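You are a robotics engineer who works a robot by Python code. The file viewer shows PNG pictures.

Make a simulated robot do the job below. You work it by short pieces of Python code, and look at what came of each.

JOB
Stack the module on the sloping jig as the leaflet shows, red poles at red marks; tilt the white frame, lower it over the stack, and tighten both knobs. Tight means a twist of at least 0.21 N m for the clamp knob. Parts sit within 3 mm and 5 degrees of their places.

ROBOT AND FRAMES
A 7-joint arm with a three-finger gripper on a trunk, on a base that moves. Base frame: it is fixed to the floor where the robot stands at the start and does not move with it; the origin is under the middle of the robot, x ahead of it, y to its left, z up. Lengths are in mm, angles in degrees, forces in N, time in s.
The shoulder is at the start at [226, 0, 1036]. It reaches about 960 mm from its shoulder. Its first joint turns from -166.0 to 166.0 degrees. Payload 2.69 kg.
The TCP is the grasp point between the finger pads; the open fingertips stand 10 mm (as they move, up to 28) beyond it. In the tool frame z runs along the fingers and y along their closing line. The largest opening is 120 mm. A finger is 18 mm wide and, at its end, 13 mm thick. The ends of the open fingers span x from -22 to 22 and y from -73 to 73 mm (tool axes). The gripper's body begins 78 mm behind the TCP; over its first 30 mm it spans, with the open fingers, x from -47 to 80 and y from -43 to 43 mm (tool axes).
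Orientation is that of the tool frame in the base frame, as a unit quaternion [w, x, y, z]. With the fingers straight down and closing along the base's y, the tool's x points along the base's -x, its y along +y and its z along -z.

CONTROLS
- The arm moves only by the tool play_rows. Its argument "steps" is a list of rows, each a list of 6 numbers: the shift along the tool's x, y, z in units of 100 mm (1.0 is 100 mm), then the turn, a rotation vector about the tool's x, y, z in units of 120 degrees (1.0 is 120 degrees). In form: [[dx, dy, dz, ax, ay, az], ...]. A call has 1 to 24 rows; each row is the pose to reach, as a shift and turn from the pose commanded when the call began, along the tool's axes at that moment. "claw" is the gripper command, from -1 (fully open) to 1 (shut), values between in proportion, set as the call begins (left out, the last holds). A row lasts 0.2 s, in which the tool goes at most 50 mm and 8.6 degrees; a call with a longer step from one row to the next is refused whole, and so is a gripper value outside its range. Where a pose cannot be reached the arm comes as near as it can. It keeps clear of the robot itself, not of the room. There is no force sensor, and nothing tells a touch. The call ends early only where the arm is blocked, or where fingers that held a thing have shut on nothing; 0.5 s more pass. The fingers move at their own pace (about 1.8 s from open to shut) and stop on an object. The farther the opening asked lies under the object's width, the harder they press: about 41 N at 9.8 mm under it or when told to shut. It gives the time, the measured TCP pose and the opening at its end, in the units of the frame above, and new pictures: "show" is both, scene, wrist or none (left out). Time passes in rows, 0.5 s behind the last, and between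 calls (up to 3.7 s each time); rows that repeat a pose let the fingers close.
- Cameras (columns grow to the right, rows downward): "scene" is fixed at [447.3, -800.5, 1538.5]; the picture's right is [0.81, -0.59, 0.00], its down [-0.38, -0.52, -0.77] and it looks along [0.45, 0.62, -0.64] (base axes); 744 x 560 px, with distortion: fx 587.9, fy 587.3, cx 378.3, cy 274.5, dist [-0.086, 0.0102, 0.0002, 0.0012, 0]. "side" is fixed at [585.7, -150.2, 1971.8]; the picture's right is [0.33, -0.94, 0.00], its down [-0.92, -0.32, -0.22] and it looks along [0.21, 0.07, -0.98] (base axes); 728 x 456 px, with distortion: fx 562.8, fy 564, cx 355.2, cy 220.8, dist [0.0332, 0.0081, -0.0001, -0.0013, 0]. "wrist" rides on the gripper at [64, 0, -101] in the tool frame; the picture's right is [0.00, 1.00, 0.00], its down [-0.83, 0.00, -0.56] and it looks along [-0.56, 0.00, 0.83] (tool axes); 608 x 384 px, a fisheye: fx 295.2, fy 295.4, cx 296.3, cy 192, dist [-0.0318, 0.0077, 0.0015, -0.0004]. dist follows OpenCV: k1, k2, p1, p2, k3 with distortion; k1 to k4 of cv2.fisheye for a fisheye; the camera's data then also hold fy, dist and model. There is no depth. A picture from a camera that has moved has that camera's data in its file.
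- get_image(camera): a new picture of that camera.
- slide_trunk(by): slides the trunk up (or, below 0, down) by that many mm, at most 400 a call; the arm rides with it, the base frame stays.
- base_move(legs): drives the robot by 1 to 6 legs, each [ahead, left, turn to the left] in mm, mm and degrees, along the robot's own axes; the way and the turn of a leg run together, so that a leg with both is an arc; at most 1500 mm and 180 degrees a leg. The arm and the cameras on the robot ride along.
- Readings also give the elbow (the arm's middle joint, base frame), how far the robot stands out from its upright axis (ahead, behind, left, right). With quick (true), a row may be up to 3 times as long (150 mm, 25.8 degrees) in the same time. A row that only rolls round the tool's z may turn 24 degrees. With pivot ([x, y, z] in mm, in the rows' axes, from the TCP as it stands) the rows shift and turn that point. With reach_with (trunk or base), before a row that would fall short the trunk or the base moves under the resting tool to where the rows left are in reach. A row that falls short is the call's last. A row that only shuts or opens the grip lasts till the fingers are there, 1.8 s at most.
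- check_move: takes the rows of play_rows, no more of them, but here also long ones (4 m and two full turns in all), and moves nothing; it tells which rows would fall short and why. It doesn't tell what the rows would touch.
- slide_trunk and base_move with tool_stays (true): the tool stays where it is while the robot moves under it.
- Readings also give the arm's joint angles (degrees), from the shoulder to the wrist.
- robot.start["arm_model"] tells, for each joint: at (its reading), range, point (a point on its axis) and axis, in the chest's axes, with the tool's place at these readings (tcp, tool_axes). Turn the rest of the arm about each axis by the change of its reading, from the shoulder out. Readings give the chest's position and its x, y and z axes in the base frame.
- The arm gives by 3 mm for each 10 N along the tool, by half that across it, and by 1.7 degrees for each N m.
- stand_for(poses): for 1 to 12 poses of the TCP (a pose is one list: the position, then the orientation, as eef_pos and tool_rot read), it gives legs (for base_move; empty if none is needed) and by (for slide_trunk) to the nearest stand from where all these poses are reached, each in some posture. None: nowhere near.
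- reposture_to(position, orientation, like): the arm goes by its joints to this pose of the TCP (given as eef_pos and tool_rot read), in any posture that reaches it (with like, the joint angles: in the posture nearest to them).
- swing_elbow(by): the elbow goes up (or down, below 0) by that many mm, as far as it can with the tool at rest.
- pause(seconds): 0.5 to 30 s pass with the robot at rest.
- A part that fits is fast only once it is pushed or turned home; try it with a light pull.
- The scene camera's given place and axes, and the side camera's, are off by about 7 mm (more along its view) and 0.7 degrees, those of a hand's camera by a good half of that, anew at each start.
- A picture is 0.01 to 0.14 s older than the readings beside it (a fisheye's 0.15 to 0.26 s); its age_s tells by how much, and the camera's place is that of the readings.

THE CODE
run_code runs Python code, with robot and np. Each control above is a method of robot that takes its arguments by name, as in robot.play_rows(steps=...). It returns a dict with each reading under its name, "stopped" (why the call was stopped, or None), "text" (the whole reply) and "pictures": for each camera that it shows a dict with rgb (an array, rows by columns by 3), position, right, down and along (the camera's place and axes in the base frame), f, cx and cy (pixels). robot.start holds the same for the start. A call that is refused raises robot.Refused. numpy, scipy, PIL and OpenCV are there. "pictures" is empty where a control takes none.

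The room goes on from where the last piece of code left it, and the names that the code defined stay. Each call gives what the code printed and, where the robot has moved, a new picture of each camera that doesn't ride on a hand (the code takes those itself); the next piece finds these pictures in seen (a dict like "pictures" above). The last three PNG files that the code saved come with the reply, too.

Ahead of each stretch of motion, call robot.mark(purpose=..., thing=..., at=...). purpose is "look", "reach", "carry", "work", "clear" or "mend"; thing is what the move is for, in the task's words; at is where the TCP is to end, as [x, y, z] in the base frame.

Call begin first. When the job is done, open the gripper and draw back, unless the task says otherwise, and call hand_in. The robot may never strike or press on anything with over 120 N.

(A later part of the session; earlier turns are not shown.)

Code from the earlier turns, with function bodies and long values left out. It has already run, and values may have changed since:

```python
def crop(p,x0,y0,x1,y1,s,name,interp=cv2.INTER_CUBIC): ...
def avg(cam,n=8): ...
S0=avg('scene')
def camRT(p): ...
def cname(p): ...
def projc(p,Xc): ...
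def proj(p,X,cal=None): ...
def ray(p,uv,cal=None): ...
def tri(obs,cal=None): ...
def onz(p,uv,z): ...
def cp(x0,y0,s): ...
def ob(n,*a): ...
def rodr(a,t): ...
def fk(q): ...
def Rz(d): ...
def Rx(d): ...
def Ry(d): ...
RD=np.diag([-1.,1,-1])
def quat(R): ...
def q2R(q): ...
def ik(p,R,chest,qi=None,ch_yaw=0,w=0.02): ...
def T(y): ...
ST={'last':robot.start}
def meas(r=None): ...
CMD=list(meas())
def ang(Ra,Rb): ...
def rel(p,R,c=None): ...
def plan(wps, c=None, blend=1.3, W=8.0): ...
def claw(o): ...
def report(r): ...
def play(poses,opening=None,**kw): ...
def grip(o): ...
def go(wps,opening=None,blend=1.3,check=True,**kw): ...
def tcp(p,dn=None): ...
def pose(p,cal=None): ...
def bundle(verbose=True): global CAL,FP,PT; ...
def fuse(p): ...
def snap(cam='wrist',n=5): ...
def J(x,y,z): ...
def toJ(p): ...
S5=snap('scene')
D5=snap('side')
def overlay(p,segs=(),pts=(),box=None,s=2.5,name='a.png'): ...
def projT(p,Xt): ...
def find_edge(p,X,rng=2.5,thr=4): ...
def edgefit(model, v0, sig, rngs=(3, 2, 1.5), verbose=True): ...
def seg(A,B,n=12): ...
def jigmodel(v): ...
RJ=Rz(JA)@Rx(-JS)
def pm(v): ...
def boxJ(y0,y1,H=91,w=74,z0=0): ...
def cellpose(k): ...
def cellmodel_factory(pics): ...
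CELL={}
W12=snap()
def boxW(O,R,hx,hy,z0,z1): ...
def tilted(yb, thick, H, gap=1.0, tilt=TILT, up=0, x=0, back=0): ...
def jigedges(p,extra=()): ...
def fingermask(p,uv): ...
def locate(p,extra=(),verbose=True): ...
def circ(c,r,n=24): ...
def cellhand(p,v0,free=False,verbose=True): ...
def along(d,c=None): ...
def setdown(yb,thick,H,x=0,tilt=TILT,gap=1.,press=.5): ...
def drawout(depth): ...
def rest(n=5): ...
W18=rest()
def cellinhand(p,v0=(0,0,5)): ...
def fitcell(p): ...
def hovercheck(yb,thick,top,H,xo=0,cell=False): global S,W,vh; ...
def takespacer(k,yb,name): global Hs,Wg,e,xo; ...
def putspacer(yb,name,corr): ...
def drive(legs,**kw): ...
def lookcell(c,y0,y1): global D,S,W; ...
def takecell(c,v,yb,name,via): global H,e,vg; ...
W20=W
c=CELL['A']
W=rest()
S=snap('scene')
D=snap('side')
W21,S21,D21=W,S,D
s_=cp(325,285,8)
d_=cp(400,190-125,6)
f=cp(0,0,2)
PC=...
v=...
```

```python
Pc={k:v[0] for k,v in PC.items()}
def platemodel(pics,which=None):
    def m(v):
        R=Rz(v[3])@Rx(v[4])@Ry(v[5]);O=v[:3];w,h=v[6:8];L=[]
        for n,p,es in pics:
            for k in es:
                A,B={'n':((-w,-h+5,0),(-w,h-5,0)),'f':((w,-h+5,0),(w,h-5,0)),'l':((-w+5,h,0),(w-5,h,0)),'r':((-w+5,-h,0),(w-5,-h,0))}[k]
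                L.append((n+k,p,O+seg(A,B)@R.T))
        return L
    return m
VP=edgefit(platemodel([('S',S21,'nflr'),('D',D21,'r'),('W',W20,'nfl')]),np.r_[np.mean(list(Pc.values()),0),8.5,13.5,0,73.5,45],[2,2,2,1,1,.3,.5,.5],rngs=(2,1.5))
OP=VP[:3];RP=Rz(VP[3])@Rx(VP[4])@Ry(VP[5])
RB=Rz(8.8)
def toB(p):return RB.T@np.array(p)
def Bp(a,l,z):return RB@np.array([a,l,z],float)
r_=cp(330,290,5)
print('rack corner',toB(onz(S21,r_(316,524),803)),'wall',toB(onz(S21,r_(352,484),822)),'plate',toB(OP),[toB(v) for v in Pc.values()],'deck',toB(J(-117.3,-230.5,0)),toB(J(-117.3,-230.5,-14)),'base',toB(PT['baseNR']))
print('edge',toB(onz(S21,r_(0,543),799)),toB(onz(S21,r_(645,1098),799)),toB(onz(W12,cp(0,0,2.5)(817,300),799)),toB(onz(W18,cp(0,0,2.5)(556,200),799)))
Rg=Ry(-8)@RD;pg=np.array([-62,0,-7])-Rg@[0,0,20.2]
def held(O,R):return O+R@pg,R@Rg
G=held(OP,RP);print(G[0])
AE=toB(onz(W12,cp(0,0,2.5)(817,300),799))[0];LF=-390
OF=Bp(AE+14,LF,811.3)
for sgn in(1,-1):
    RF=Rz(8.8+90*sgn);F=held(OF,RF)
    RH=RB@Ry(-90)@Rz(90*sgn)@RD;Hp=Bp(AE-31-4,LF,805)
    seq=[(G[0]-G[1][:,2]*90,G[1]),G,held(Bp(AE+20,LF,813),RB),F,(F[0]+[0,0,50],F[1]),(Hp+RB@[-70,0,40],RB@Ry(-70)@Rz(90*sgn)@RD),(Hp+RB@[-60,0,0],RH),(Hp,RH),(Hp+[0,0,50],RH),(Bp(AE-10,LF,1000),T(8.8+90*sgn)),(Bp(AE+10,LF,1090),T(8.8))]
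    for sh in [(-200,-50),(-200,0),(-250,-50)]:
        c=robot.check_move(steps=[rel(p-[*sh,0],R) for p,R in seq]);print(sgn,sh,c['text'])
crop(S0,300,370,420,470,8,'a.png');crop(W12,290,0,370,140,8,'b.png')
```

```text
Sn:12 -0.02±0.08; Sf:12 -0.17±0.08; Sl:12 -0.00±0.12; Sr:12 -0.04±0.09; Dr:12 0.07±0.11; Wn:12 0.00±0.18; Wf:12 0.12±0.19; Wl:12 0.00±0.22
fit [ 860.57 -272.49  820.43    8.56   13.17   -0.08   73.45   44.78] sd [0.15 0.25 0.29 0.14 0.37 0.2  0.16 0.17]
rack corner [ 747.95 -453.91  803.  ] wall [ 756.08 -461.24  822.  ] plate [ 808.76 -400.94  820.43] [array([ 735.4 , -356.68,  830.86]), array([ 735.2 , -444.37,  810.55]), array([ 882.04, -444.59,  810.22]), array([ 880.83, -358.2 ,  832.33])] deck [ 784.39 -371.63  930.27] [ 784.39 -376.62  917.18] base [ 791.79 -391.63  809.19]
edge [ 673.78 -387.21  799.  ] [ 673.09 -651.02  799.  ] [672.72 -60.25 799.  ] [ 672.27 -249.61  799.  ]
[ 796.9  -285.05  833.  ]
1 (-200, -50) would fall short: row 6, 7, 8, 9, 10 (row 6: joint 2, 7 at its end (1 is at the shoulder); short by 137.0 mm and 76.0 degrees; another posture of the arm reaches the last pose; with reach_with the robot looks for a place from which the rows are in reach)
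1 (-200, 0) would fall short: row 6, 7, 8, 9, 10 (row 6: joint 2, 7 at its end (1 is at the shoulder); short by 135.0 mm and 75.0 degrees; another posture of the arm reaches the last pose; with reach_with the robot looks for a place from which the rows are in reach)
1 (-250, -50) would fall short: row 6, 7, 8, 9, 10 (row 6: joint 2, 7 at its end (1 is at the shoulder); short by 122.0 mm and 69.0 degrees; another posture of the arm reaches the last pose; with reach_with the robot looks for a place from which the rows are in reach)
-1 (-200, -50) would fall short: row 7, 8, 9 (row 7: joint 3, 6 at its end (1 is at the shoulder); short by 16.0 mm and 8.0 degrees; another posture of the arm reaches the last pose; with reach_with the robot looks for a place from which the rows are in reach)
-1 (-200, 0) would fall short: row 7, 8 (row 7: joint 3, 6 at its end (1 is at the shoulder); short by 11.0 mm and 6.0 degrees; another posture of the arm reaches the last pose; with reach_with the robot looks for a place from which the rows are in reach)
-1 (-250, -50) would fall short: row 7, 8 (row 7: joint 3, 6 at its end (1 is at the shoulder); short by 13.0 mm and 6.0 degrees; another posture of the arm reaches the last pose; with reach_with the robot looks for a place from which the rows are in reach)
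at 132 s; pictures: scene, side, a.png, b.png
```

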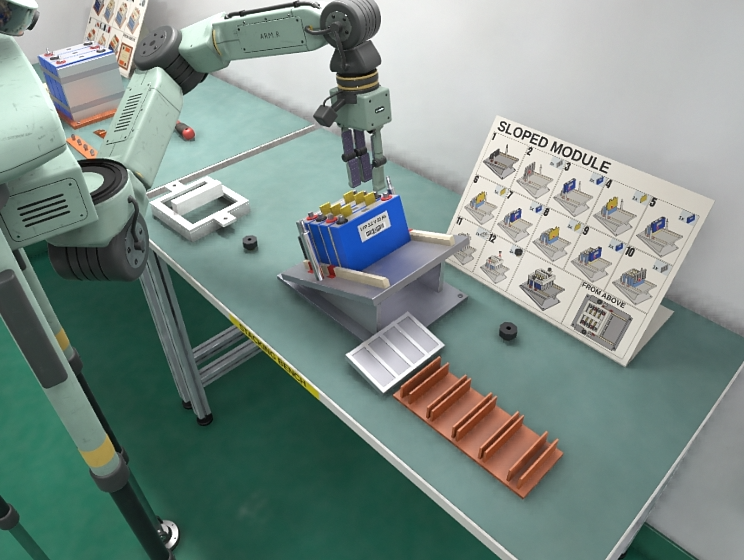

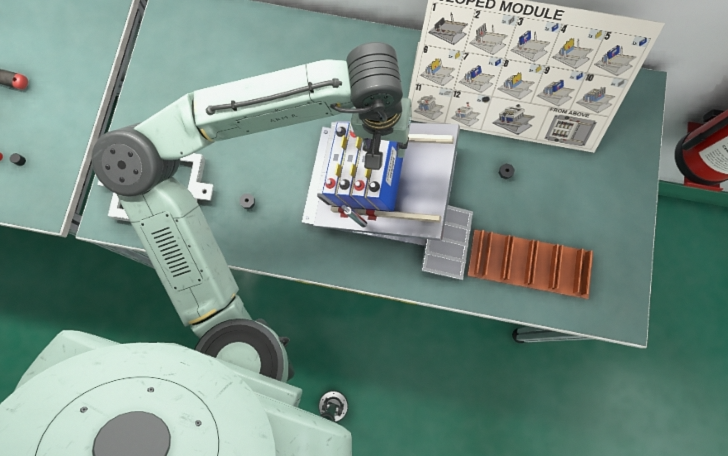

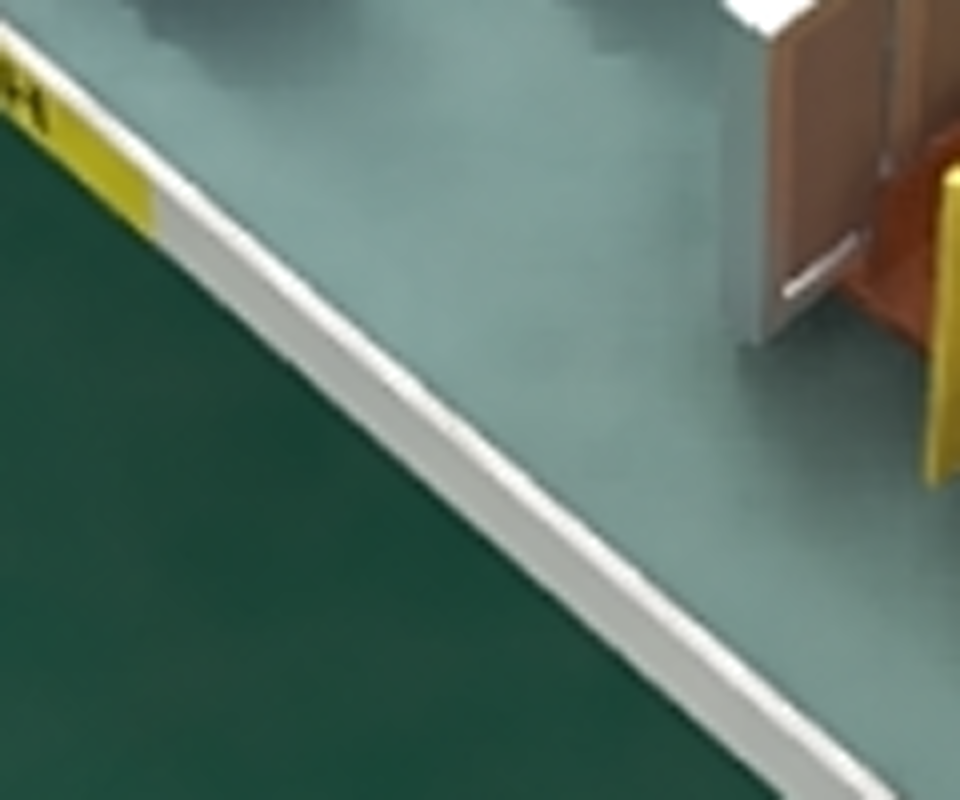

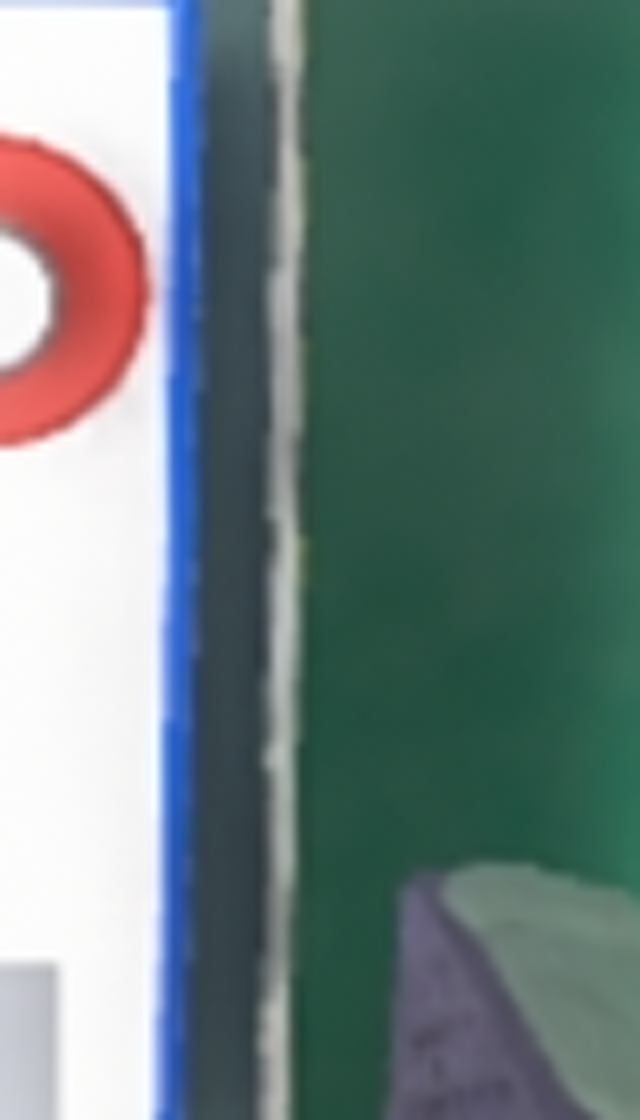

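```python
pg=np.array([-70,0,-7])-Rg@[0,0,20.2];G=held(OP,RP)
def recov(psi,LF=-385):
    OF=Bp(684,LF,811);y=8.8+psi;RH=Rz(y)@Ry(-90)@Rz(-90)@RD;u=RH[:,2];Hp=OF-[0,0,6]-u*51
    return [(G[0]-G[1][:,2]*90,G[1]),G,held(Bp(709,-400,811),RB),(Bp(709,-400,822),T(8.8)),(OF+[0,0,11],T(y-90)),(OF+[0,0,50],T(y-90)),(Hp-u*60+[0,0,40],Rz(y)@Ry(-65)@Rz(-90)@RD),(Hp-u*50,RH),(Hp,RH),(Hp+[0,0,50],RH),(Bp(680,LF,1000),T(y-90)),(Bp(700,LF,1090),T(8.8))]
for psi in(-12,-20,-28):
    for sh in [(-200,-50),(-200,0),(-260,0),(-260,-100),(-150,0)]:
        c=robot.check_move(steps=[rel(p-[*sh,0],R) for p,R in recov(psi)]);print(psi,sh,c['text'][:130])
q=np.array(ST['last']['joint angles'])
for p,R in recov(-20):
    q,e,el=ik(p,R,np.array([411-220,-9,1036]),q);print(p.round(0),q.round(0),round(e,1),el.round(0))
```

```text
-12 (-200, -50) would fall short: row 7, 8, 9, 10 (row 7: joint 4 at its end (1 is at the shoulder); short by 34.0 mm and 22.0 degrees; another po
-12 (-200, 0) would fall short: row 8, 9, 10 (row 8: joint 3, 6 at its end (1 is at the shoulder); short by 15.0 mm and 10.0 degrees; another po
-12 (-260, 0) would fall short: row 8, 9 (row 8: joint 3, 6 at its end (1 is at the shoulder); short by 9.0 mm and 6.0 degrees; another posture 
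-12 (-260, -100) would fall short: row 7, 8 (row 7: joint 4 at its end (1 is at the shoulder); short by 28.0 mm and 18.0 degrees; another posture o
-12 (-150, 0) would fall short: row 7, 8, 9, 10 (row 7: joint 4 at its end (1 is at the shoulder); short by 13.0 mm and 7.0 degrees; another pos
-20 (-200, -50) would fall short: row 7, 8, 9, 10, 11 (row 7: joint 4 at its end (1 is at the shoulder); short by 44.0 mm and 28.0 degrees; anothe
-20 (-200, 0) would fall short: row 7, 8, 9, 10 (row 7: joint 4 at its end (1 is at the shoulder); short by 25.0 mm and 15.0 degrees; another po
-20 (-260, 0) would fall short: row 8 (row 8: joint 3, 6 at its end (1 is at the shoulder); short by 10.0 mm and 6.0 degrees; another posture of
-20 (-260, -100) would fall short: row 7, 8, 9, 10, 11 (row 7: joint 4 at its end (1 is at the shoulder); short by 34.0 mm and 22.0 degrees; anothe
-20 (-150, 0) would fall short: row 7, 8, 9, 10, 11 (row 7: joint 4 at its end (1 is at the shoulder); short by 42.0 mm and 27.0 degrees; anothe
-28 (-200, -50) would fall short: row 7, 8, 9, 10, 11 (row 7: joint 4 at its end (1 is at the shoulder); short by 48.0 mm and 31.0 degrees; anothe
-28 (-200, 0) would fall short: row 7, 8, 9, 10, 11 (row 7: joint 4 at its end (1 is at the shoulder); short by 36.0 mm and 23.0 degrees; anothe
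-28 (-260, 0) would fall short: row 7, 8 (row 7: joint 4 at its end (1 is at the shoulder); short by 14.0 mm and 7.0 degrees; another posture of
-28 (-260, -100) would fall short: row 7, 8, 9, 10, 11 (row 7: joint 4 at its end (1 is at the shoulder); short by 37.0 mm and 24.0 degrees; anothe
-28 (-150, 0) would fall short: row 7, 8, 9, 10, 11 (row 7: joint 4 at its end (1 is at the shoulder); short by 50.0 mm and 34.0 degrees; anothe
[ 780. -308.  920.] [  -3.  109.   96.   80. -100. -100.  -83.] 0.0 [ 634.  -24. 1149.]
[ 789. -286.  833.] [ -6. 102. 100.  85. -94. -93. -84.] 0.0 [ 646.   -5. 1108.]
[ 690. -298.  824.] [ -16.   99.   93.  110.  -90.  -86. -103.] 0.0 [ 642.   57. 1090.]
[ 762. -287.  822.] [-16.  95.  92.  93. -95. -88. -86.] 0.0 [ 645.   56. 1068.]
[ 735. -276.  822.] [-19.  94.  90. 100. -94. -89.  20.] 0.0 [ 642.   74. 1058.]
[ 735. -276.  861.] [-19.  99.  89.  99. -99. -90.  21.] 0.0 [ 639.   73. 1091.]
[ 626. -254.  845.] [  -1.  114.  123.  147.  -34. -104.  -54.] 13.9 [ 627.  -36. 1167.]
[ 636. -256.  805.] [  18.  113.  147.  140.  -24. -115.  -71.] 47.9 [ 611. -135. 1149.]
[ 685. -266.  805.] [  11.  108.  147.  134.  -11. -115.  -64.] 20.9 [ 633.  -95. 1117.]
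[ 685. -266.  855.] [  15.  117.  147.  139.  -19. -115.  -68.] 7.6 [ 610. -112. 1171.]
[ 731. -276. 1000.] [ -18.  109.   78.   92. -110. -100.   23.] 0.0 [ 624.   61. 1159.]
[ 751. -273. 1090.] [ -14.  116.   76.   78. -114. -108.  -80.] 0.0 [ 610.   36. 1201.]
at 132 s; pictures: scene, side
```

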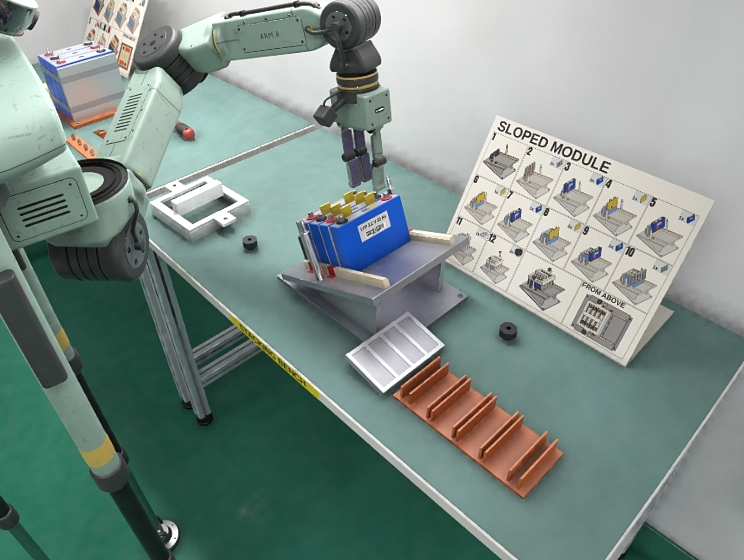

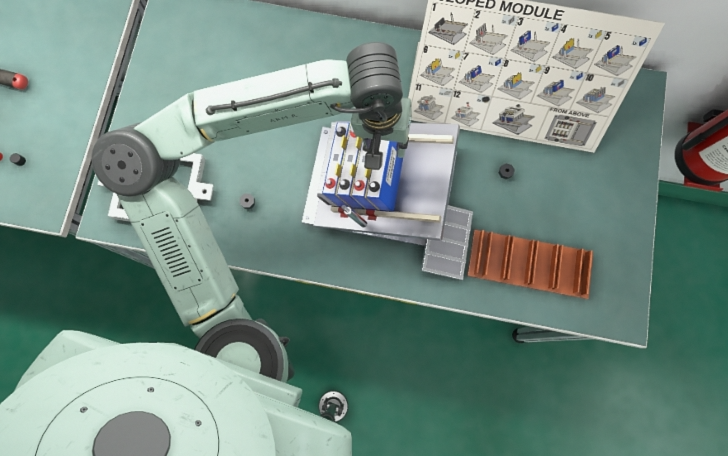

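```python
for psi in(0,-12):
    for sh in [(-300,0,0),(-340,0,0),(-340,-80,0),(-380,-80,0),(-380,-160,0),(-400,-220,0),(-260,80,0),(-300,0,-60),(-340,-60,-60)]:
        c=robot.check_move(steps=[rel(p-sh,R) for p,R in recov(psi)[:-1]]);print(psi,sh,c['text'][:130])
```

```text
0 (-300, 0, 0) every row is in reach
0 (-340, 0, 0) every row is in reach
0 (-340, -80, 0) every row is in reach
0 (-380, -80, 0) every row is in reach
0 (-380, -160, 0) every row is in reach
0 (-400, -220, 0) every row is in reach
0 (-260, 80, 0) every row is in reach
0 (-300, 0, -60) every row is in reach
0 (-340, -60, -60) every row is in reach
-12 (-300, 0, 0) would fall short: row 8 (row 8: joint 3, 6 at its end (1 is at the shoulder); short by 3.0 mm and 2.0 degrees; another posture of 
-12 (-340, 0, 0) every row is in reach
-12 (-340, -80, 0) every row is in reach
-12 (-380, -80, 0) every row is in reach
-12 (-380, -160, 0) every row is in reach
-12 (-400, -220, 0) every row is in reach
-12 (-260, 80, 0) every row is in reach
-12 (-300, 0, -60) every row is in reach
-12 (-340, -60, -60) every row is in reach
at 132 s; pictures: scene, side
```

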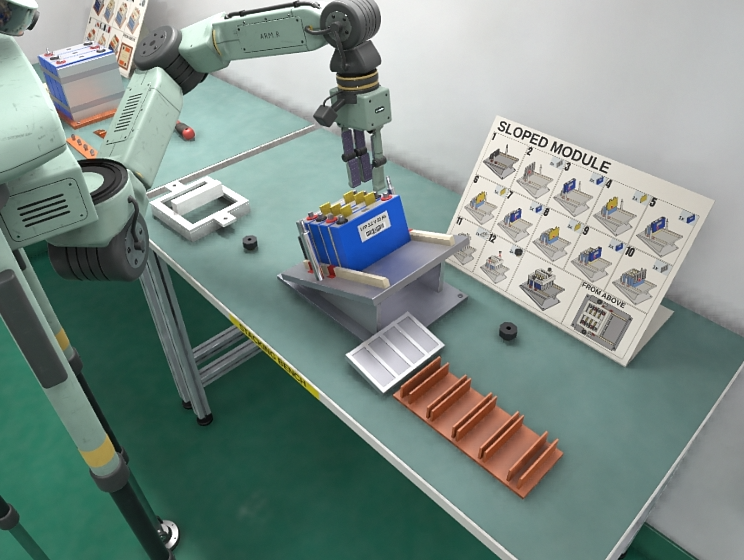

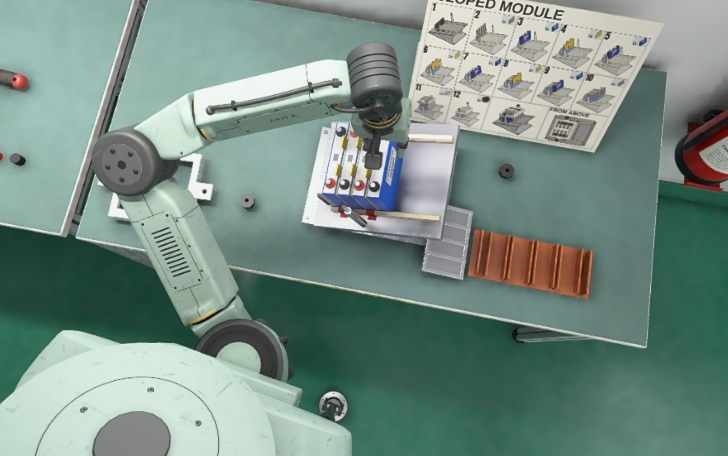

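```python
robot.mark(purpose='mend',thing='fallen end plate',at=list(G[0]))
drive([[-310,0,0]])
go([(G[0]-G[1][:,2]*130+RB@[-25,0,0],G[1]),(G[0]-G[1][:,2]*40,G[1],28)],opening=100,blend=1.8)
W=rest();S=snap('scene');print(W['tcp'][0]-CMD[0])
overlay(W,boxW(OP,RP,73.5,45,0,-12),pts=[Bp(748,-454,803),PT['deckNH']],s=2.5)
crop(S,300,260,480,430,6,'b.png')
```

```text
t 134.2 stop None pos [ 618.1 -103.1 1058. ] err [0. 0. 0.] rot err [0. 0. 0.] open 32.8 q [-51.5, 113.2, 67.1, 106.3, -121.8, -96.0, -71.9] elb [428.1, 224.6, 1192.4] chest [102.4, -9.6, 1037.1]
t 137.6 stop None pos [ 785.4 -295.2  873.9] err [0.62 0.8  2.35] rot err [-0.06 -0.21  0.09] open 99.7 q [2.0, 103.8, 103.0, 60.1, -95.9, -95.1, -67.4] elb [551.3, -57.5, 1115.2] chest [102.1, -9.5, 1037.1]
[0.88 0.31 1.51]
at 138 s; pictures: scene, side, a.png, b.png
```

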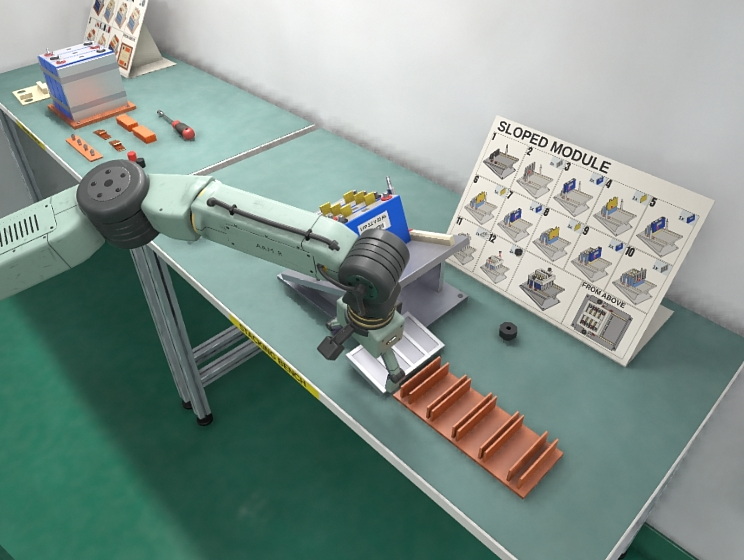

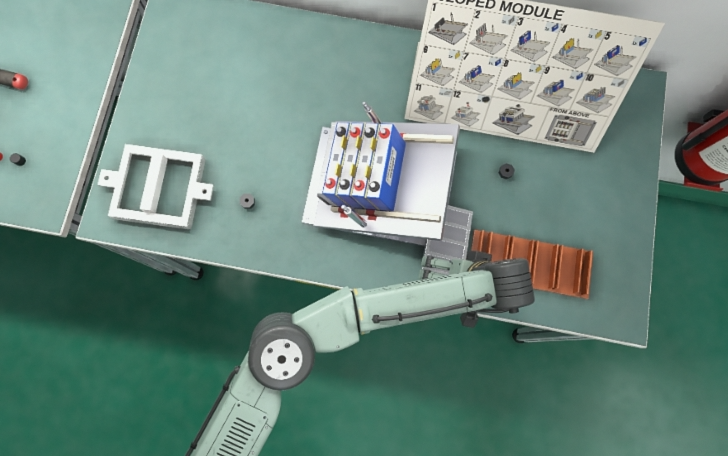

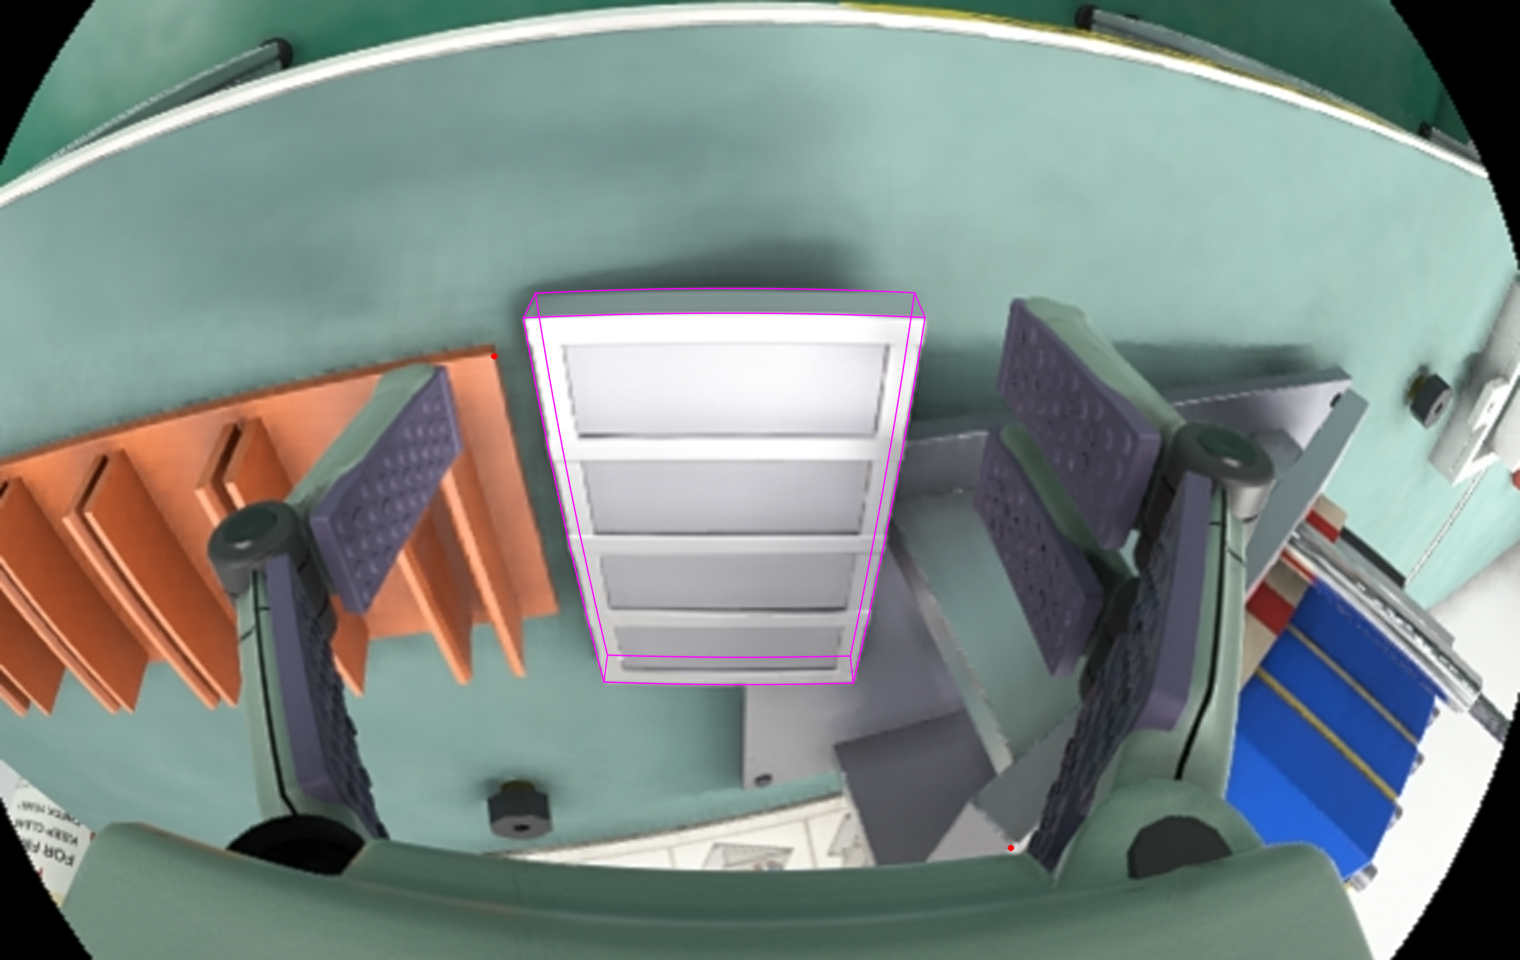

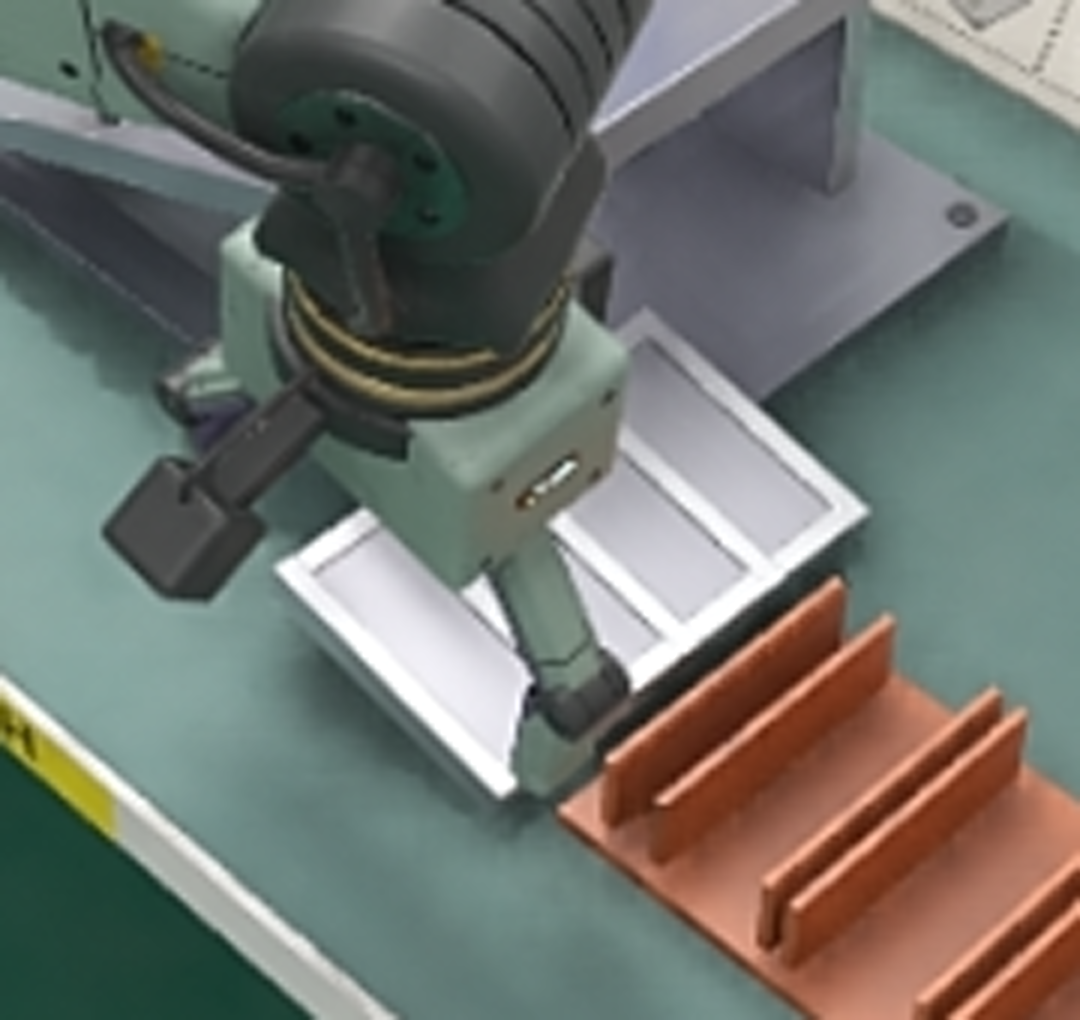

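```python
def ztip(o):return 28.2-(71.2-np.sqrt(71.2**2-((o-24)/2)**2))
print(ztip(99.7),(projT(W,[[9,-49.9,ztip(99.7)],[-9,-49.9,ztip(99.7)],[22,49.9,ztip(99.7)],[-22,49.9,ztip(99.7)]])+.5)*2.5-.5)
f=cp(0,0,2.5);print('mat edge',toB(onz(W,f(730,23),799)),'trim',toB(onz(W,f(730,8),799)))
CMD[0]=CMD[0]+np.array([.7,.3,1.3])
g=G[0]+RB@[-1,0,0]
go([(g-G[1][:,2]*10,G[1],18),(g,G[1],6)],opening=97,blend=1.2)
print(RP.T@(meas()[0]-OP),pg)
grip(0)
W=snap();S=snap('scene')
overlay(W,boxW(OP,RP,73.5,45,0,-12),s=2.5);crop(S,300,280,480,430,6,'b.png')
```

```text
17.30603203660476 [[ 445.63  366.75]
 [ 462.97  451.49]
 [1012.59  298.44]
 [ 973.56  507.43]]
mat edge [ 674.44 -393.85  799.  ] trim [ 670.97 -393.84  799.  ]
t 139.5 stop None pos [ 789.2 -287.4  832.6] err [ 1.19 -1.01 -0.39] rot err [ 0.16 -0.08  0.09] open 97.1 q [0.7, 101.3, 105.1, 62.2, -94.8, -91.4, -68.6] elb [554.7, -48.8, 1097.7] chest [101.9, -9.5, 1037.0]
[-72.78  -1.24  12.89] [-72.81   0.    13.  ]
t 140.5 stop None pos [ 785.4 -287.9  832.6] err [-2.61 -1.51 -0.39] rot err [ 0.64 -0.31  0.26] open 91.2 q [0.3, 101.4, 104.8, 62.9, -94.7, -91.1, -68.6] elb [554.8, -46.9, 1100.7] chest [102.0, -9.6, 1036.9]
at 141 s; pictures: scene, side, a.png, b.png
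```

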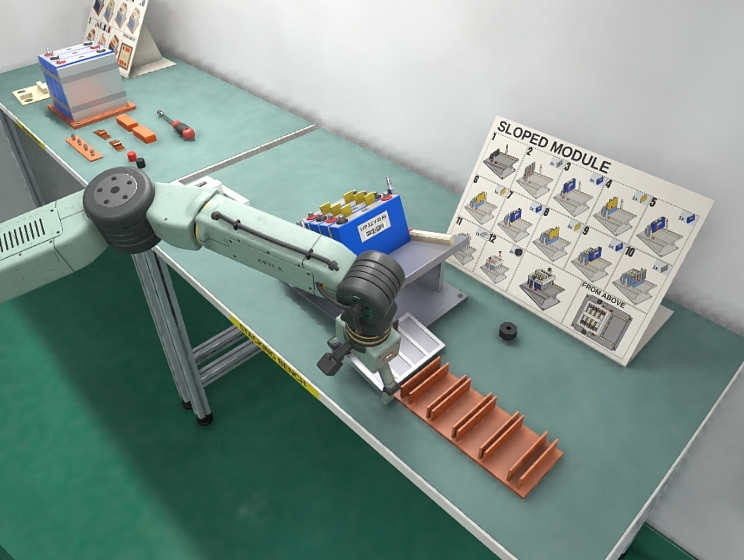

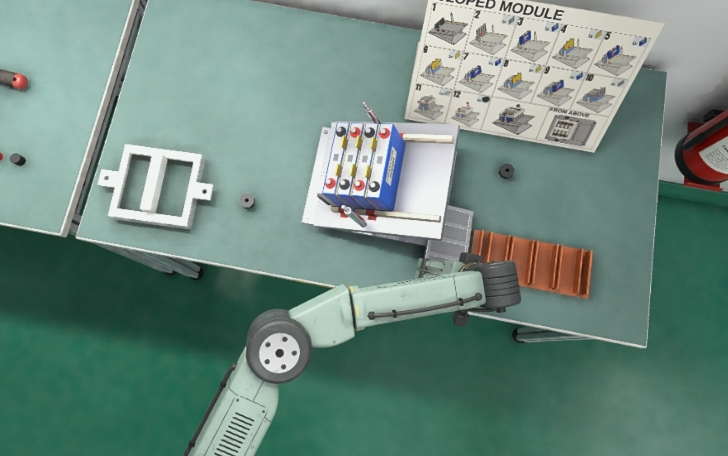

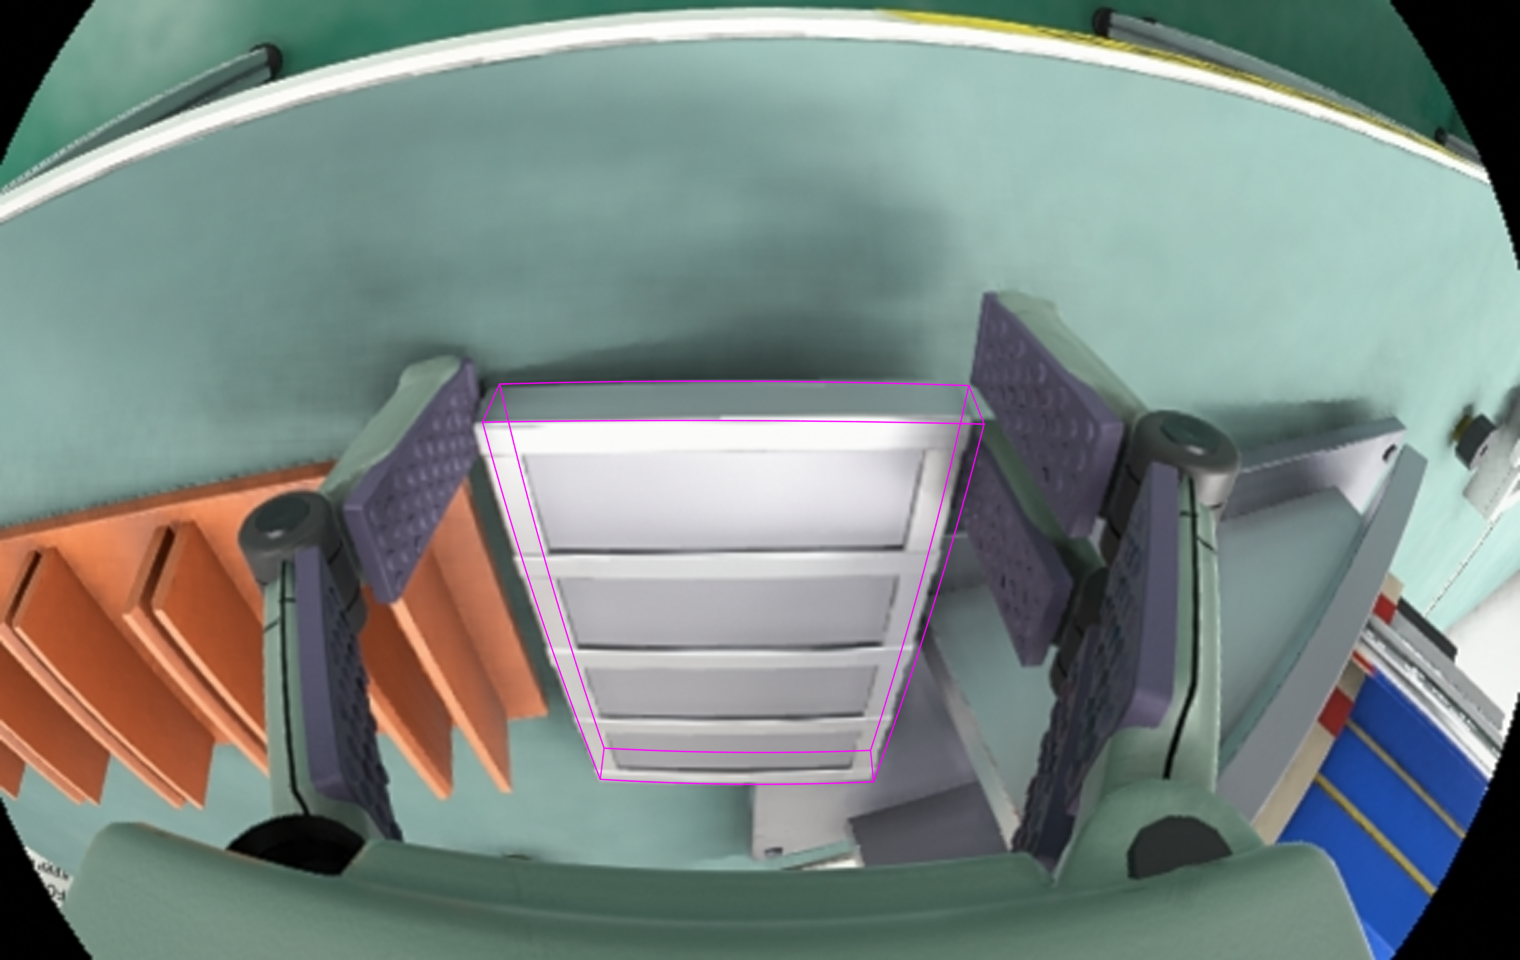

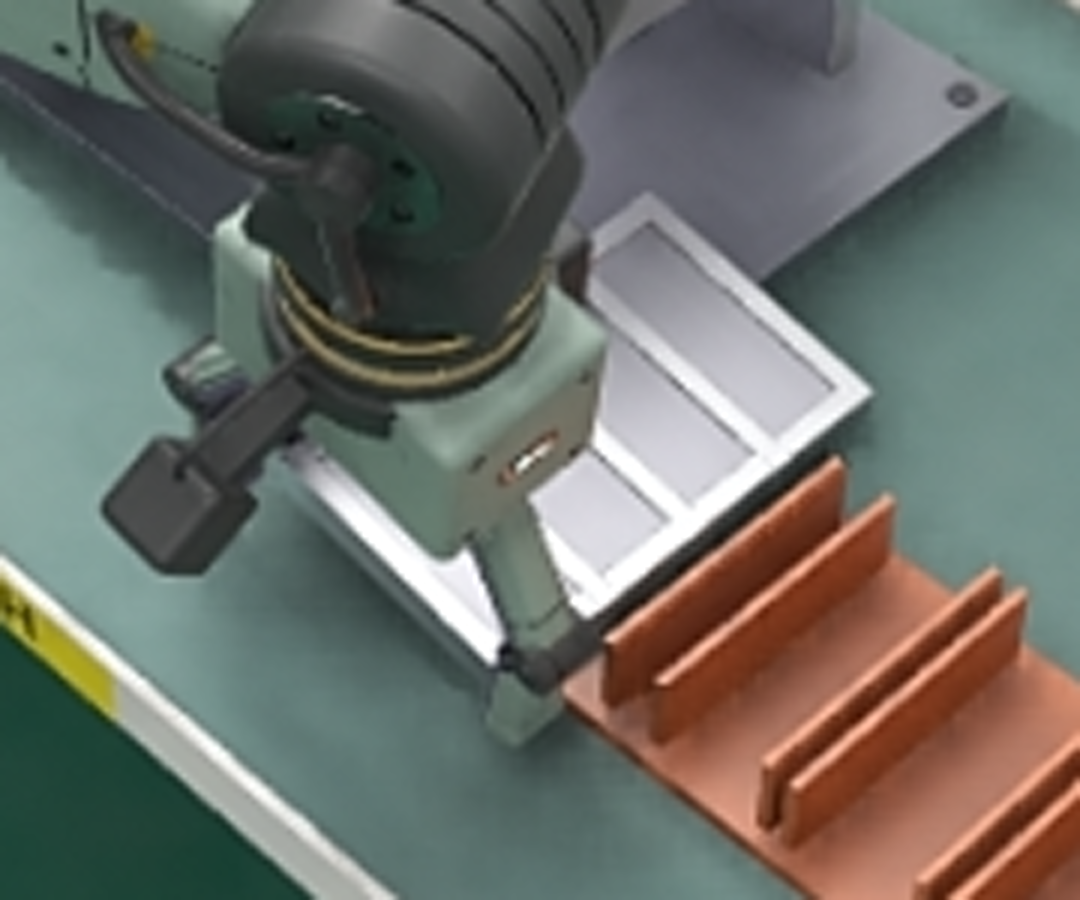

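```python
robot.mark(purpose='mend',thing='fallen end plate',at=list(g+RB@[-100,0,0]))
go([(g+RB@[-14,0,1.2],G[1],6),(g+RB@[-100,1,1.5],G[1],14)],blend=1.5)
W=rest();S=snap('scene');D=snap('side')
O2=OP+RB@[-97.5,1,0]
overlay(W,boxW(O2,RP,73.5,45,0,-12),s=2.5);overlay(S,boxW(O2,RP,73.5,45,0,-12),box=(260,290,440,460),s=6,name='b.png')
```

```text
t 142.9 stop None pos [ 688.3 -300.4  833.2] err [-0.73  0.3  -1.29] rot err [ 0.64 -0.29  0.14] open 91.2 q [-4.9, 104.7, 102.6, 85.4, -96.8, -91.0, -85.8] elb [553.3, -16.9, 1118.2] chest [102.0, -9.4, 1036.7]
at 143 s; pictures: scene, side, a.png, b.png
```

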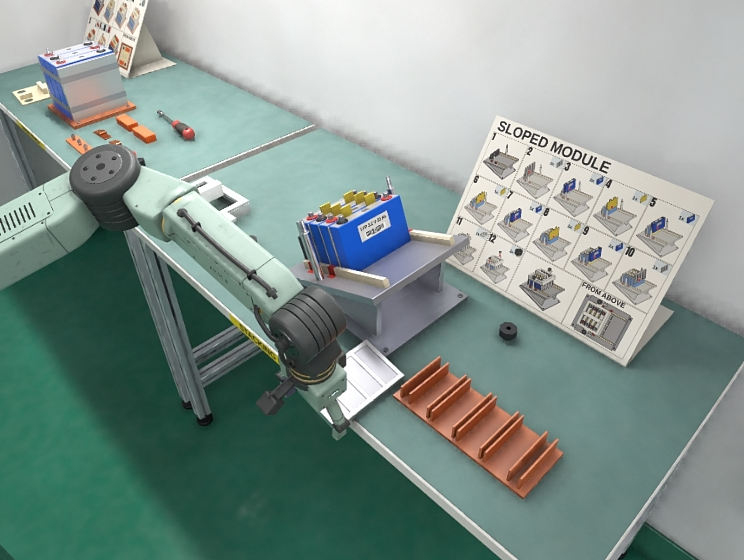

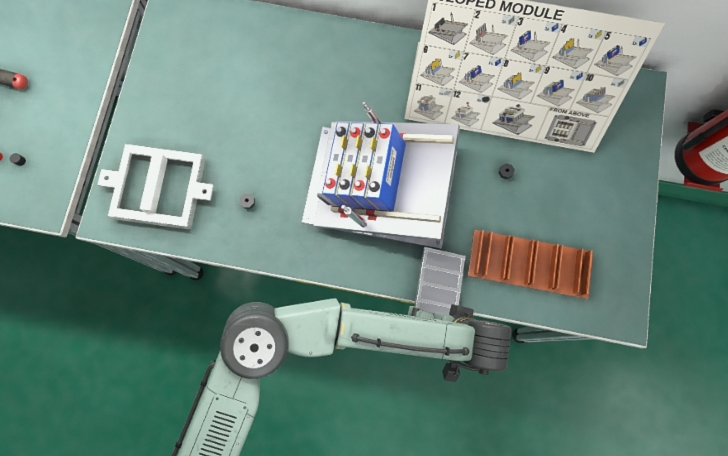

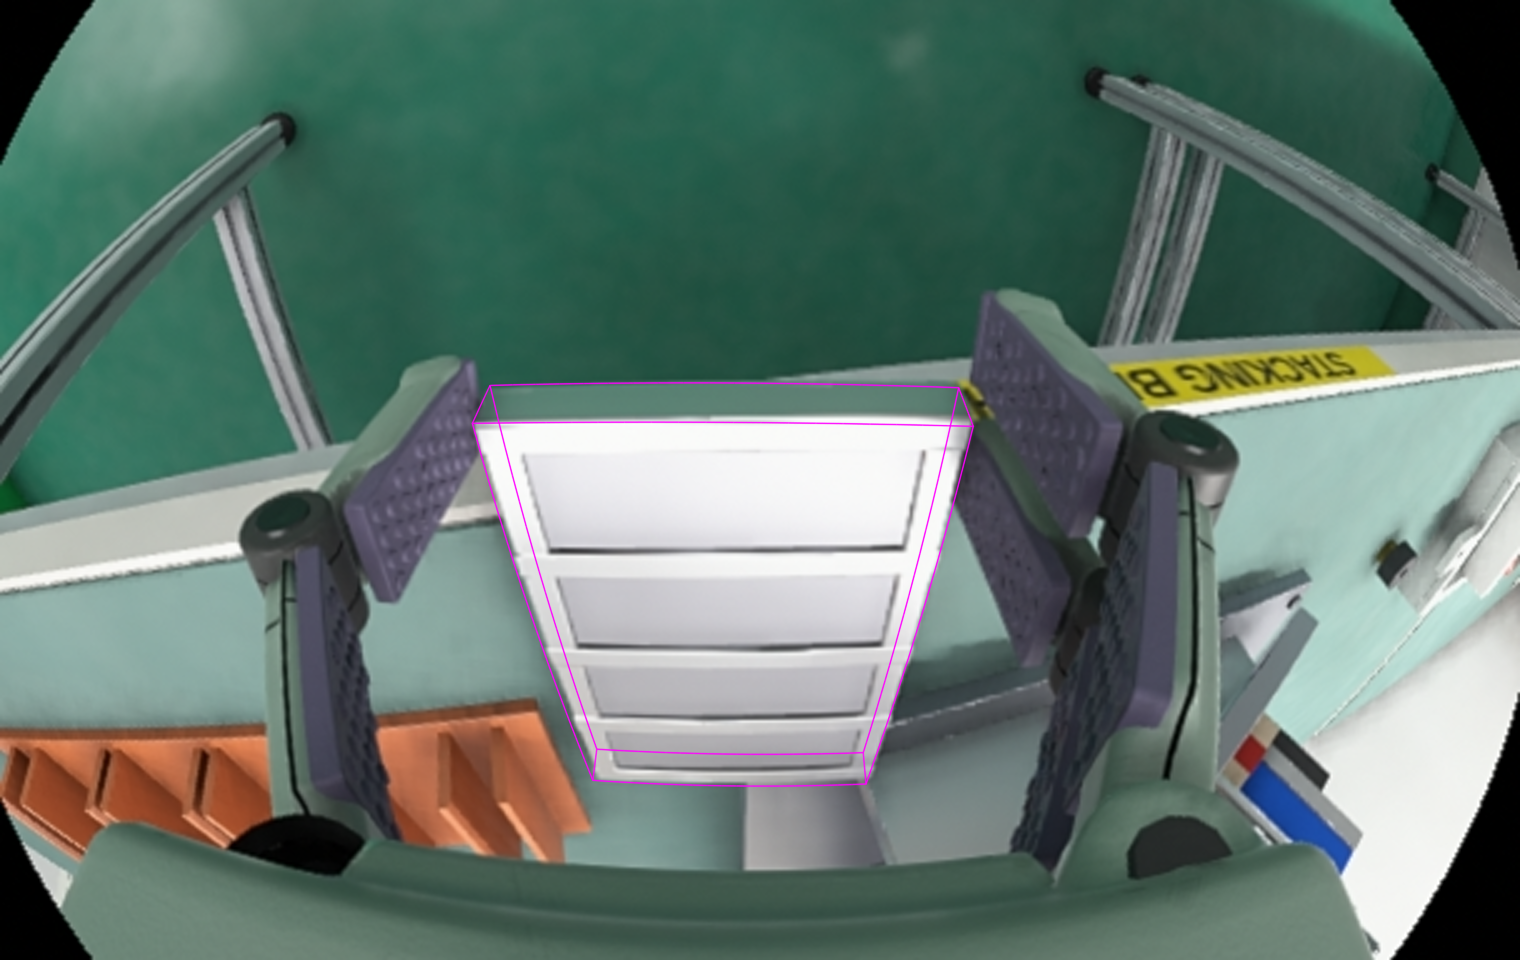

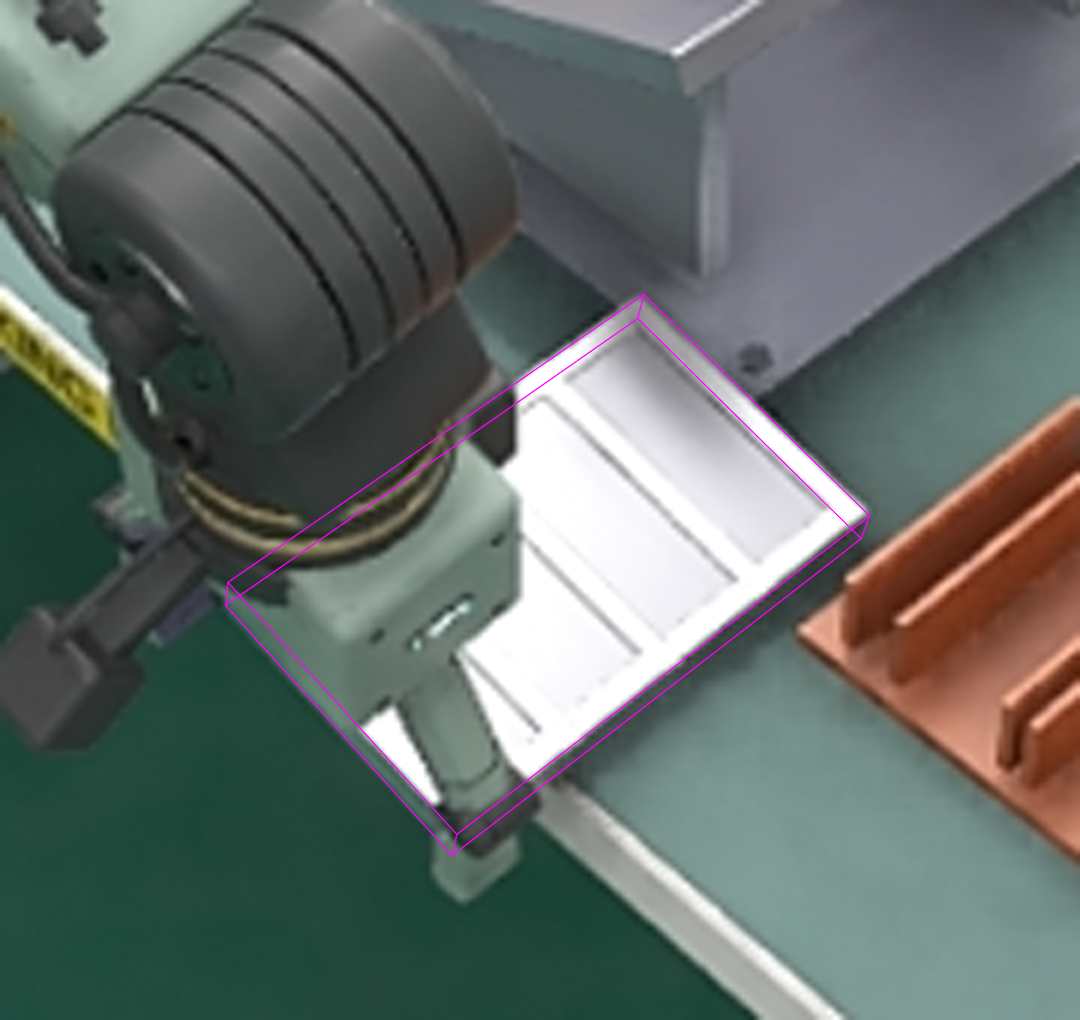

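```python
VP2=edgefit(platemodel([('W',W,'nflr'),('S',S,'f'),('D',D,'f')]),np.r_[O2,VP[3:]],[2,2,1,1,.6,.4,.2,.2],rngs=(2,1.5))
O2=VP2[:3];R2=Rz(VP2[3])@Rx(VP2[4])@Ry(VP2[5])
pg2=R2.T@(CMD[0]-O2);Rg2=R2.T@CMD[1]
def held(O,R):return O+R@pg2,R@Rg2
LF=-378
wp=[(*held(Bp(700,-390,813.5),RB),12)]+[(*held(Bp(689,LF,813.5),Rz(8.8-a)),14) for a in(8,20,32,44,56,68,80)]+[(*held(Bp(687.5,LF,813),Rz(8.8-90)),12),(*held(Bp(687.5,LF,810.5),Rz(8.8-90)),2.5)]
robot.mark(purpose='mend',thing='fallen end plate',at=list(wp[-1][0]))
go(wp,blend=1.2)
W=rest();S=snap('scene');D=snap('side');print(W['tcp'][0]-CMD[0])
O3=Bp(687.5,LF,811);R3=Rz(8.8-90)
overlay(W,boxW(O3,R3,73.5,45,0,-12)+[(Bp(674,-600,799),Bp(674,-200,799))],s=2);overlay(S,boxW(O3,R3,73.5,45,0,-12),box=(260,290,440,460),s=6,name='b.png')
```

```text
Wn:12 -0.03±0.36; Wf:12 -0.02±0.15; Wl:12 0.05±0.34; Wr:12 -0.05±0.38; Sf:12 0.08±0.11; Df:12 -0.15±0.12
fit [ 764.16 -285.22  819.25    9.27   12.52   -0.1    73.83   44.78] sd [0.21 0.12 0.25 0.1  0.2  0.17 0.19 0.13]
t 147.4 stop None pos [ 724.6 -191.9  826.2] err [-1.11  0.73 -0.  ] rot err [ 0.09 -0.03  0.1 ] open 91.2 q [-31.6, 96.3, 92.7, 95.0, -98.1, -78.8, 19.0] elb [526.6, 144.9, 1074.6] chest [102.2, -9.6, 1037.2]
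[-0.47  0.92 -0.87]
at 148 s; pictures: scene, side, a.png, b.png
```

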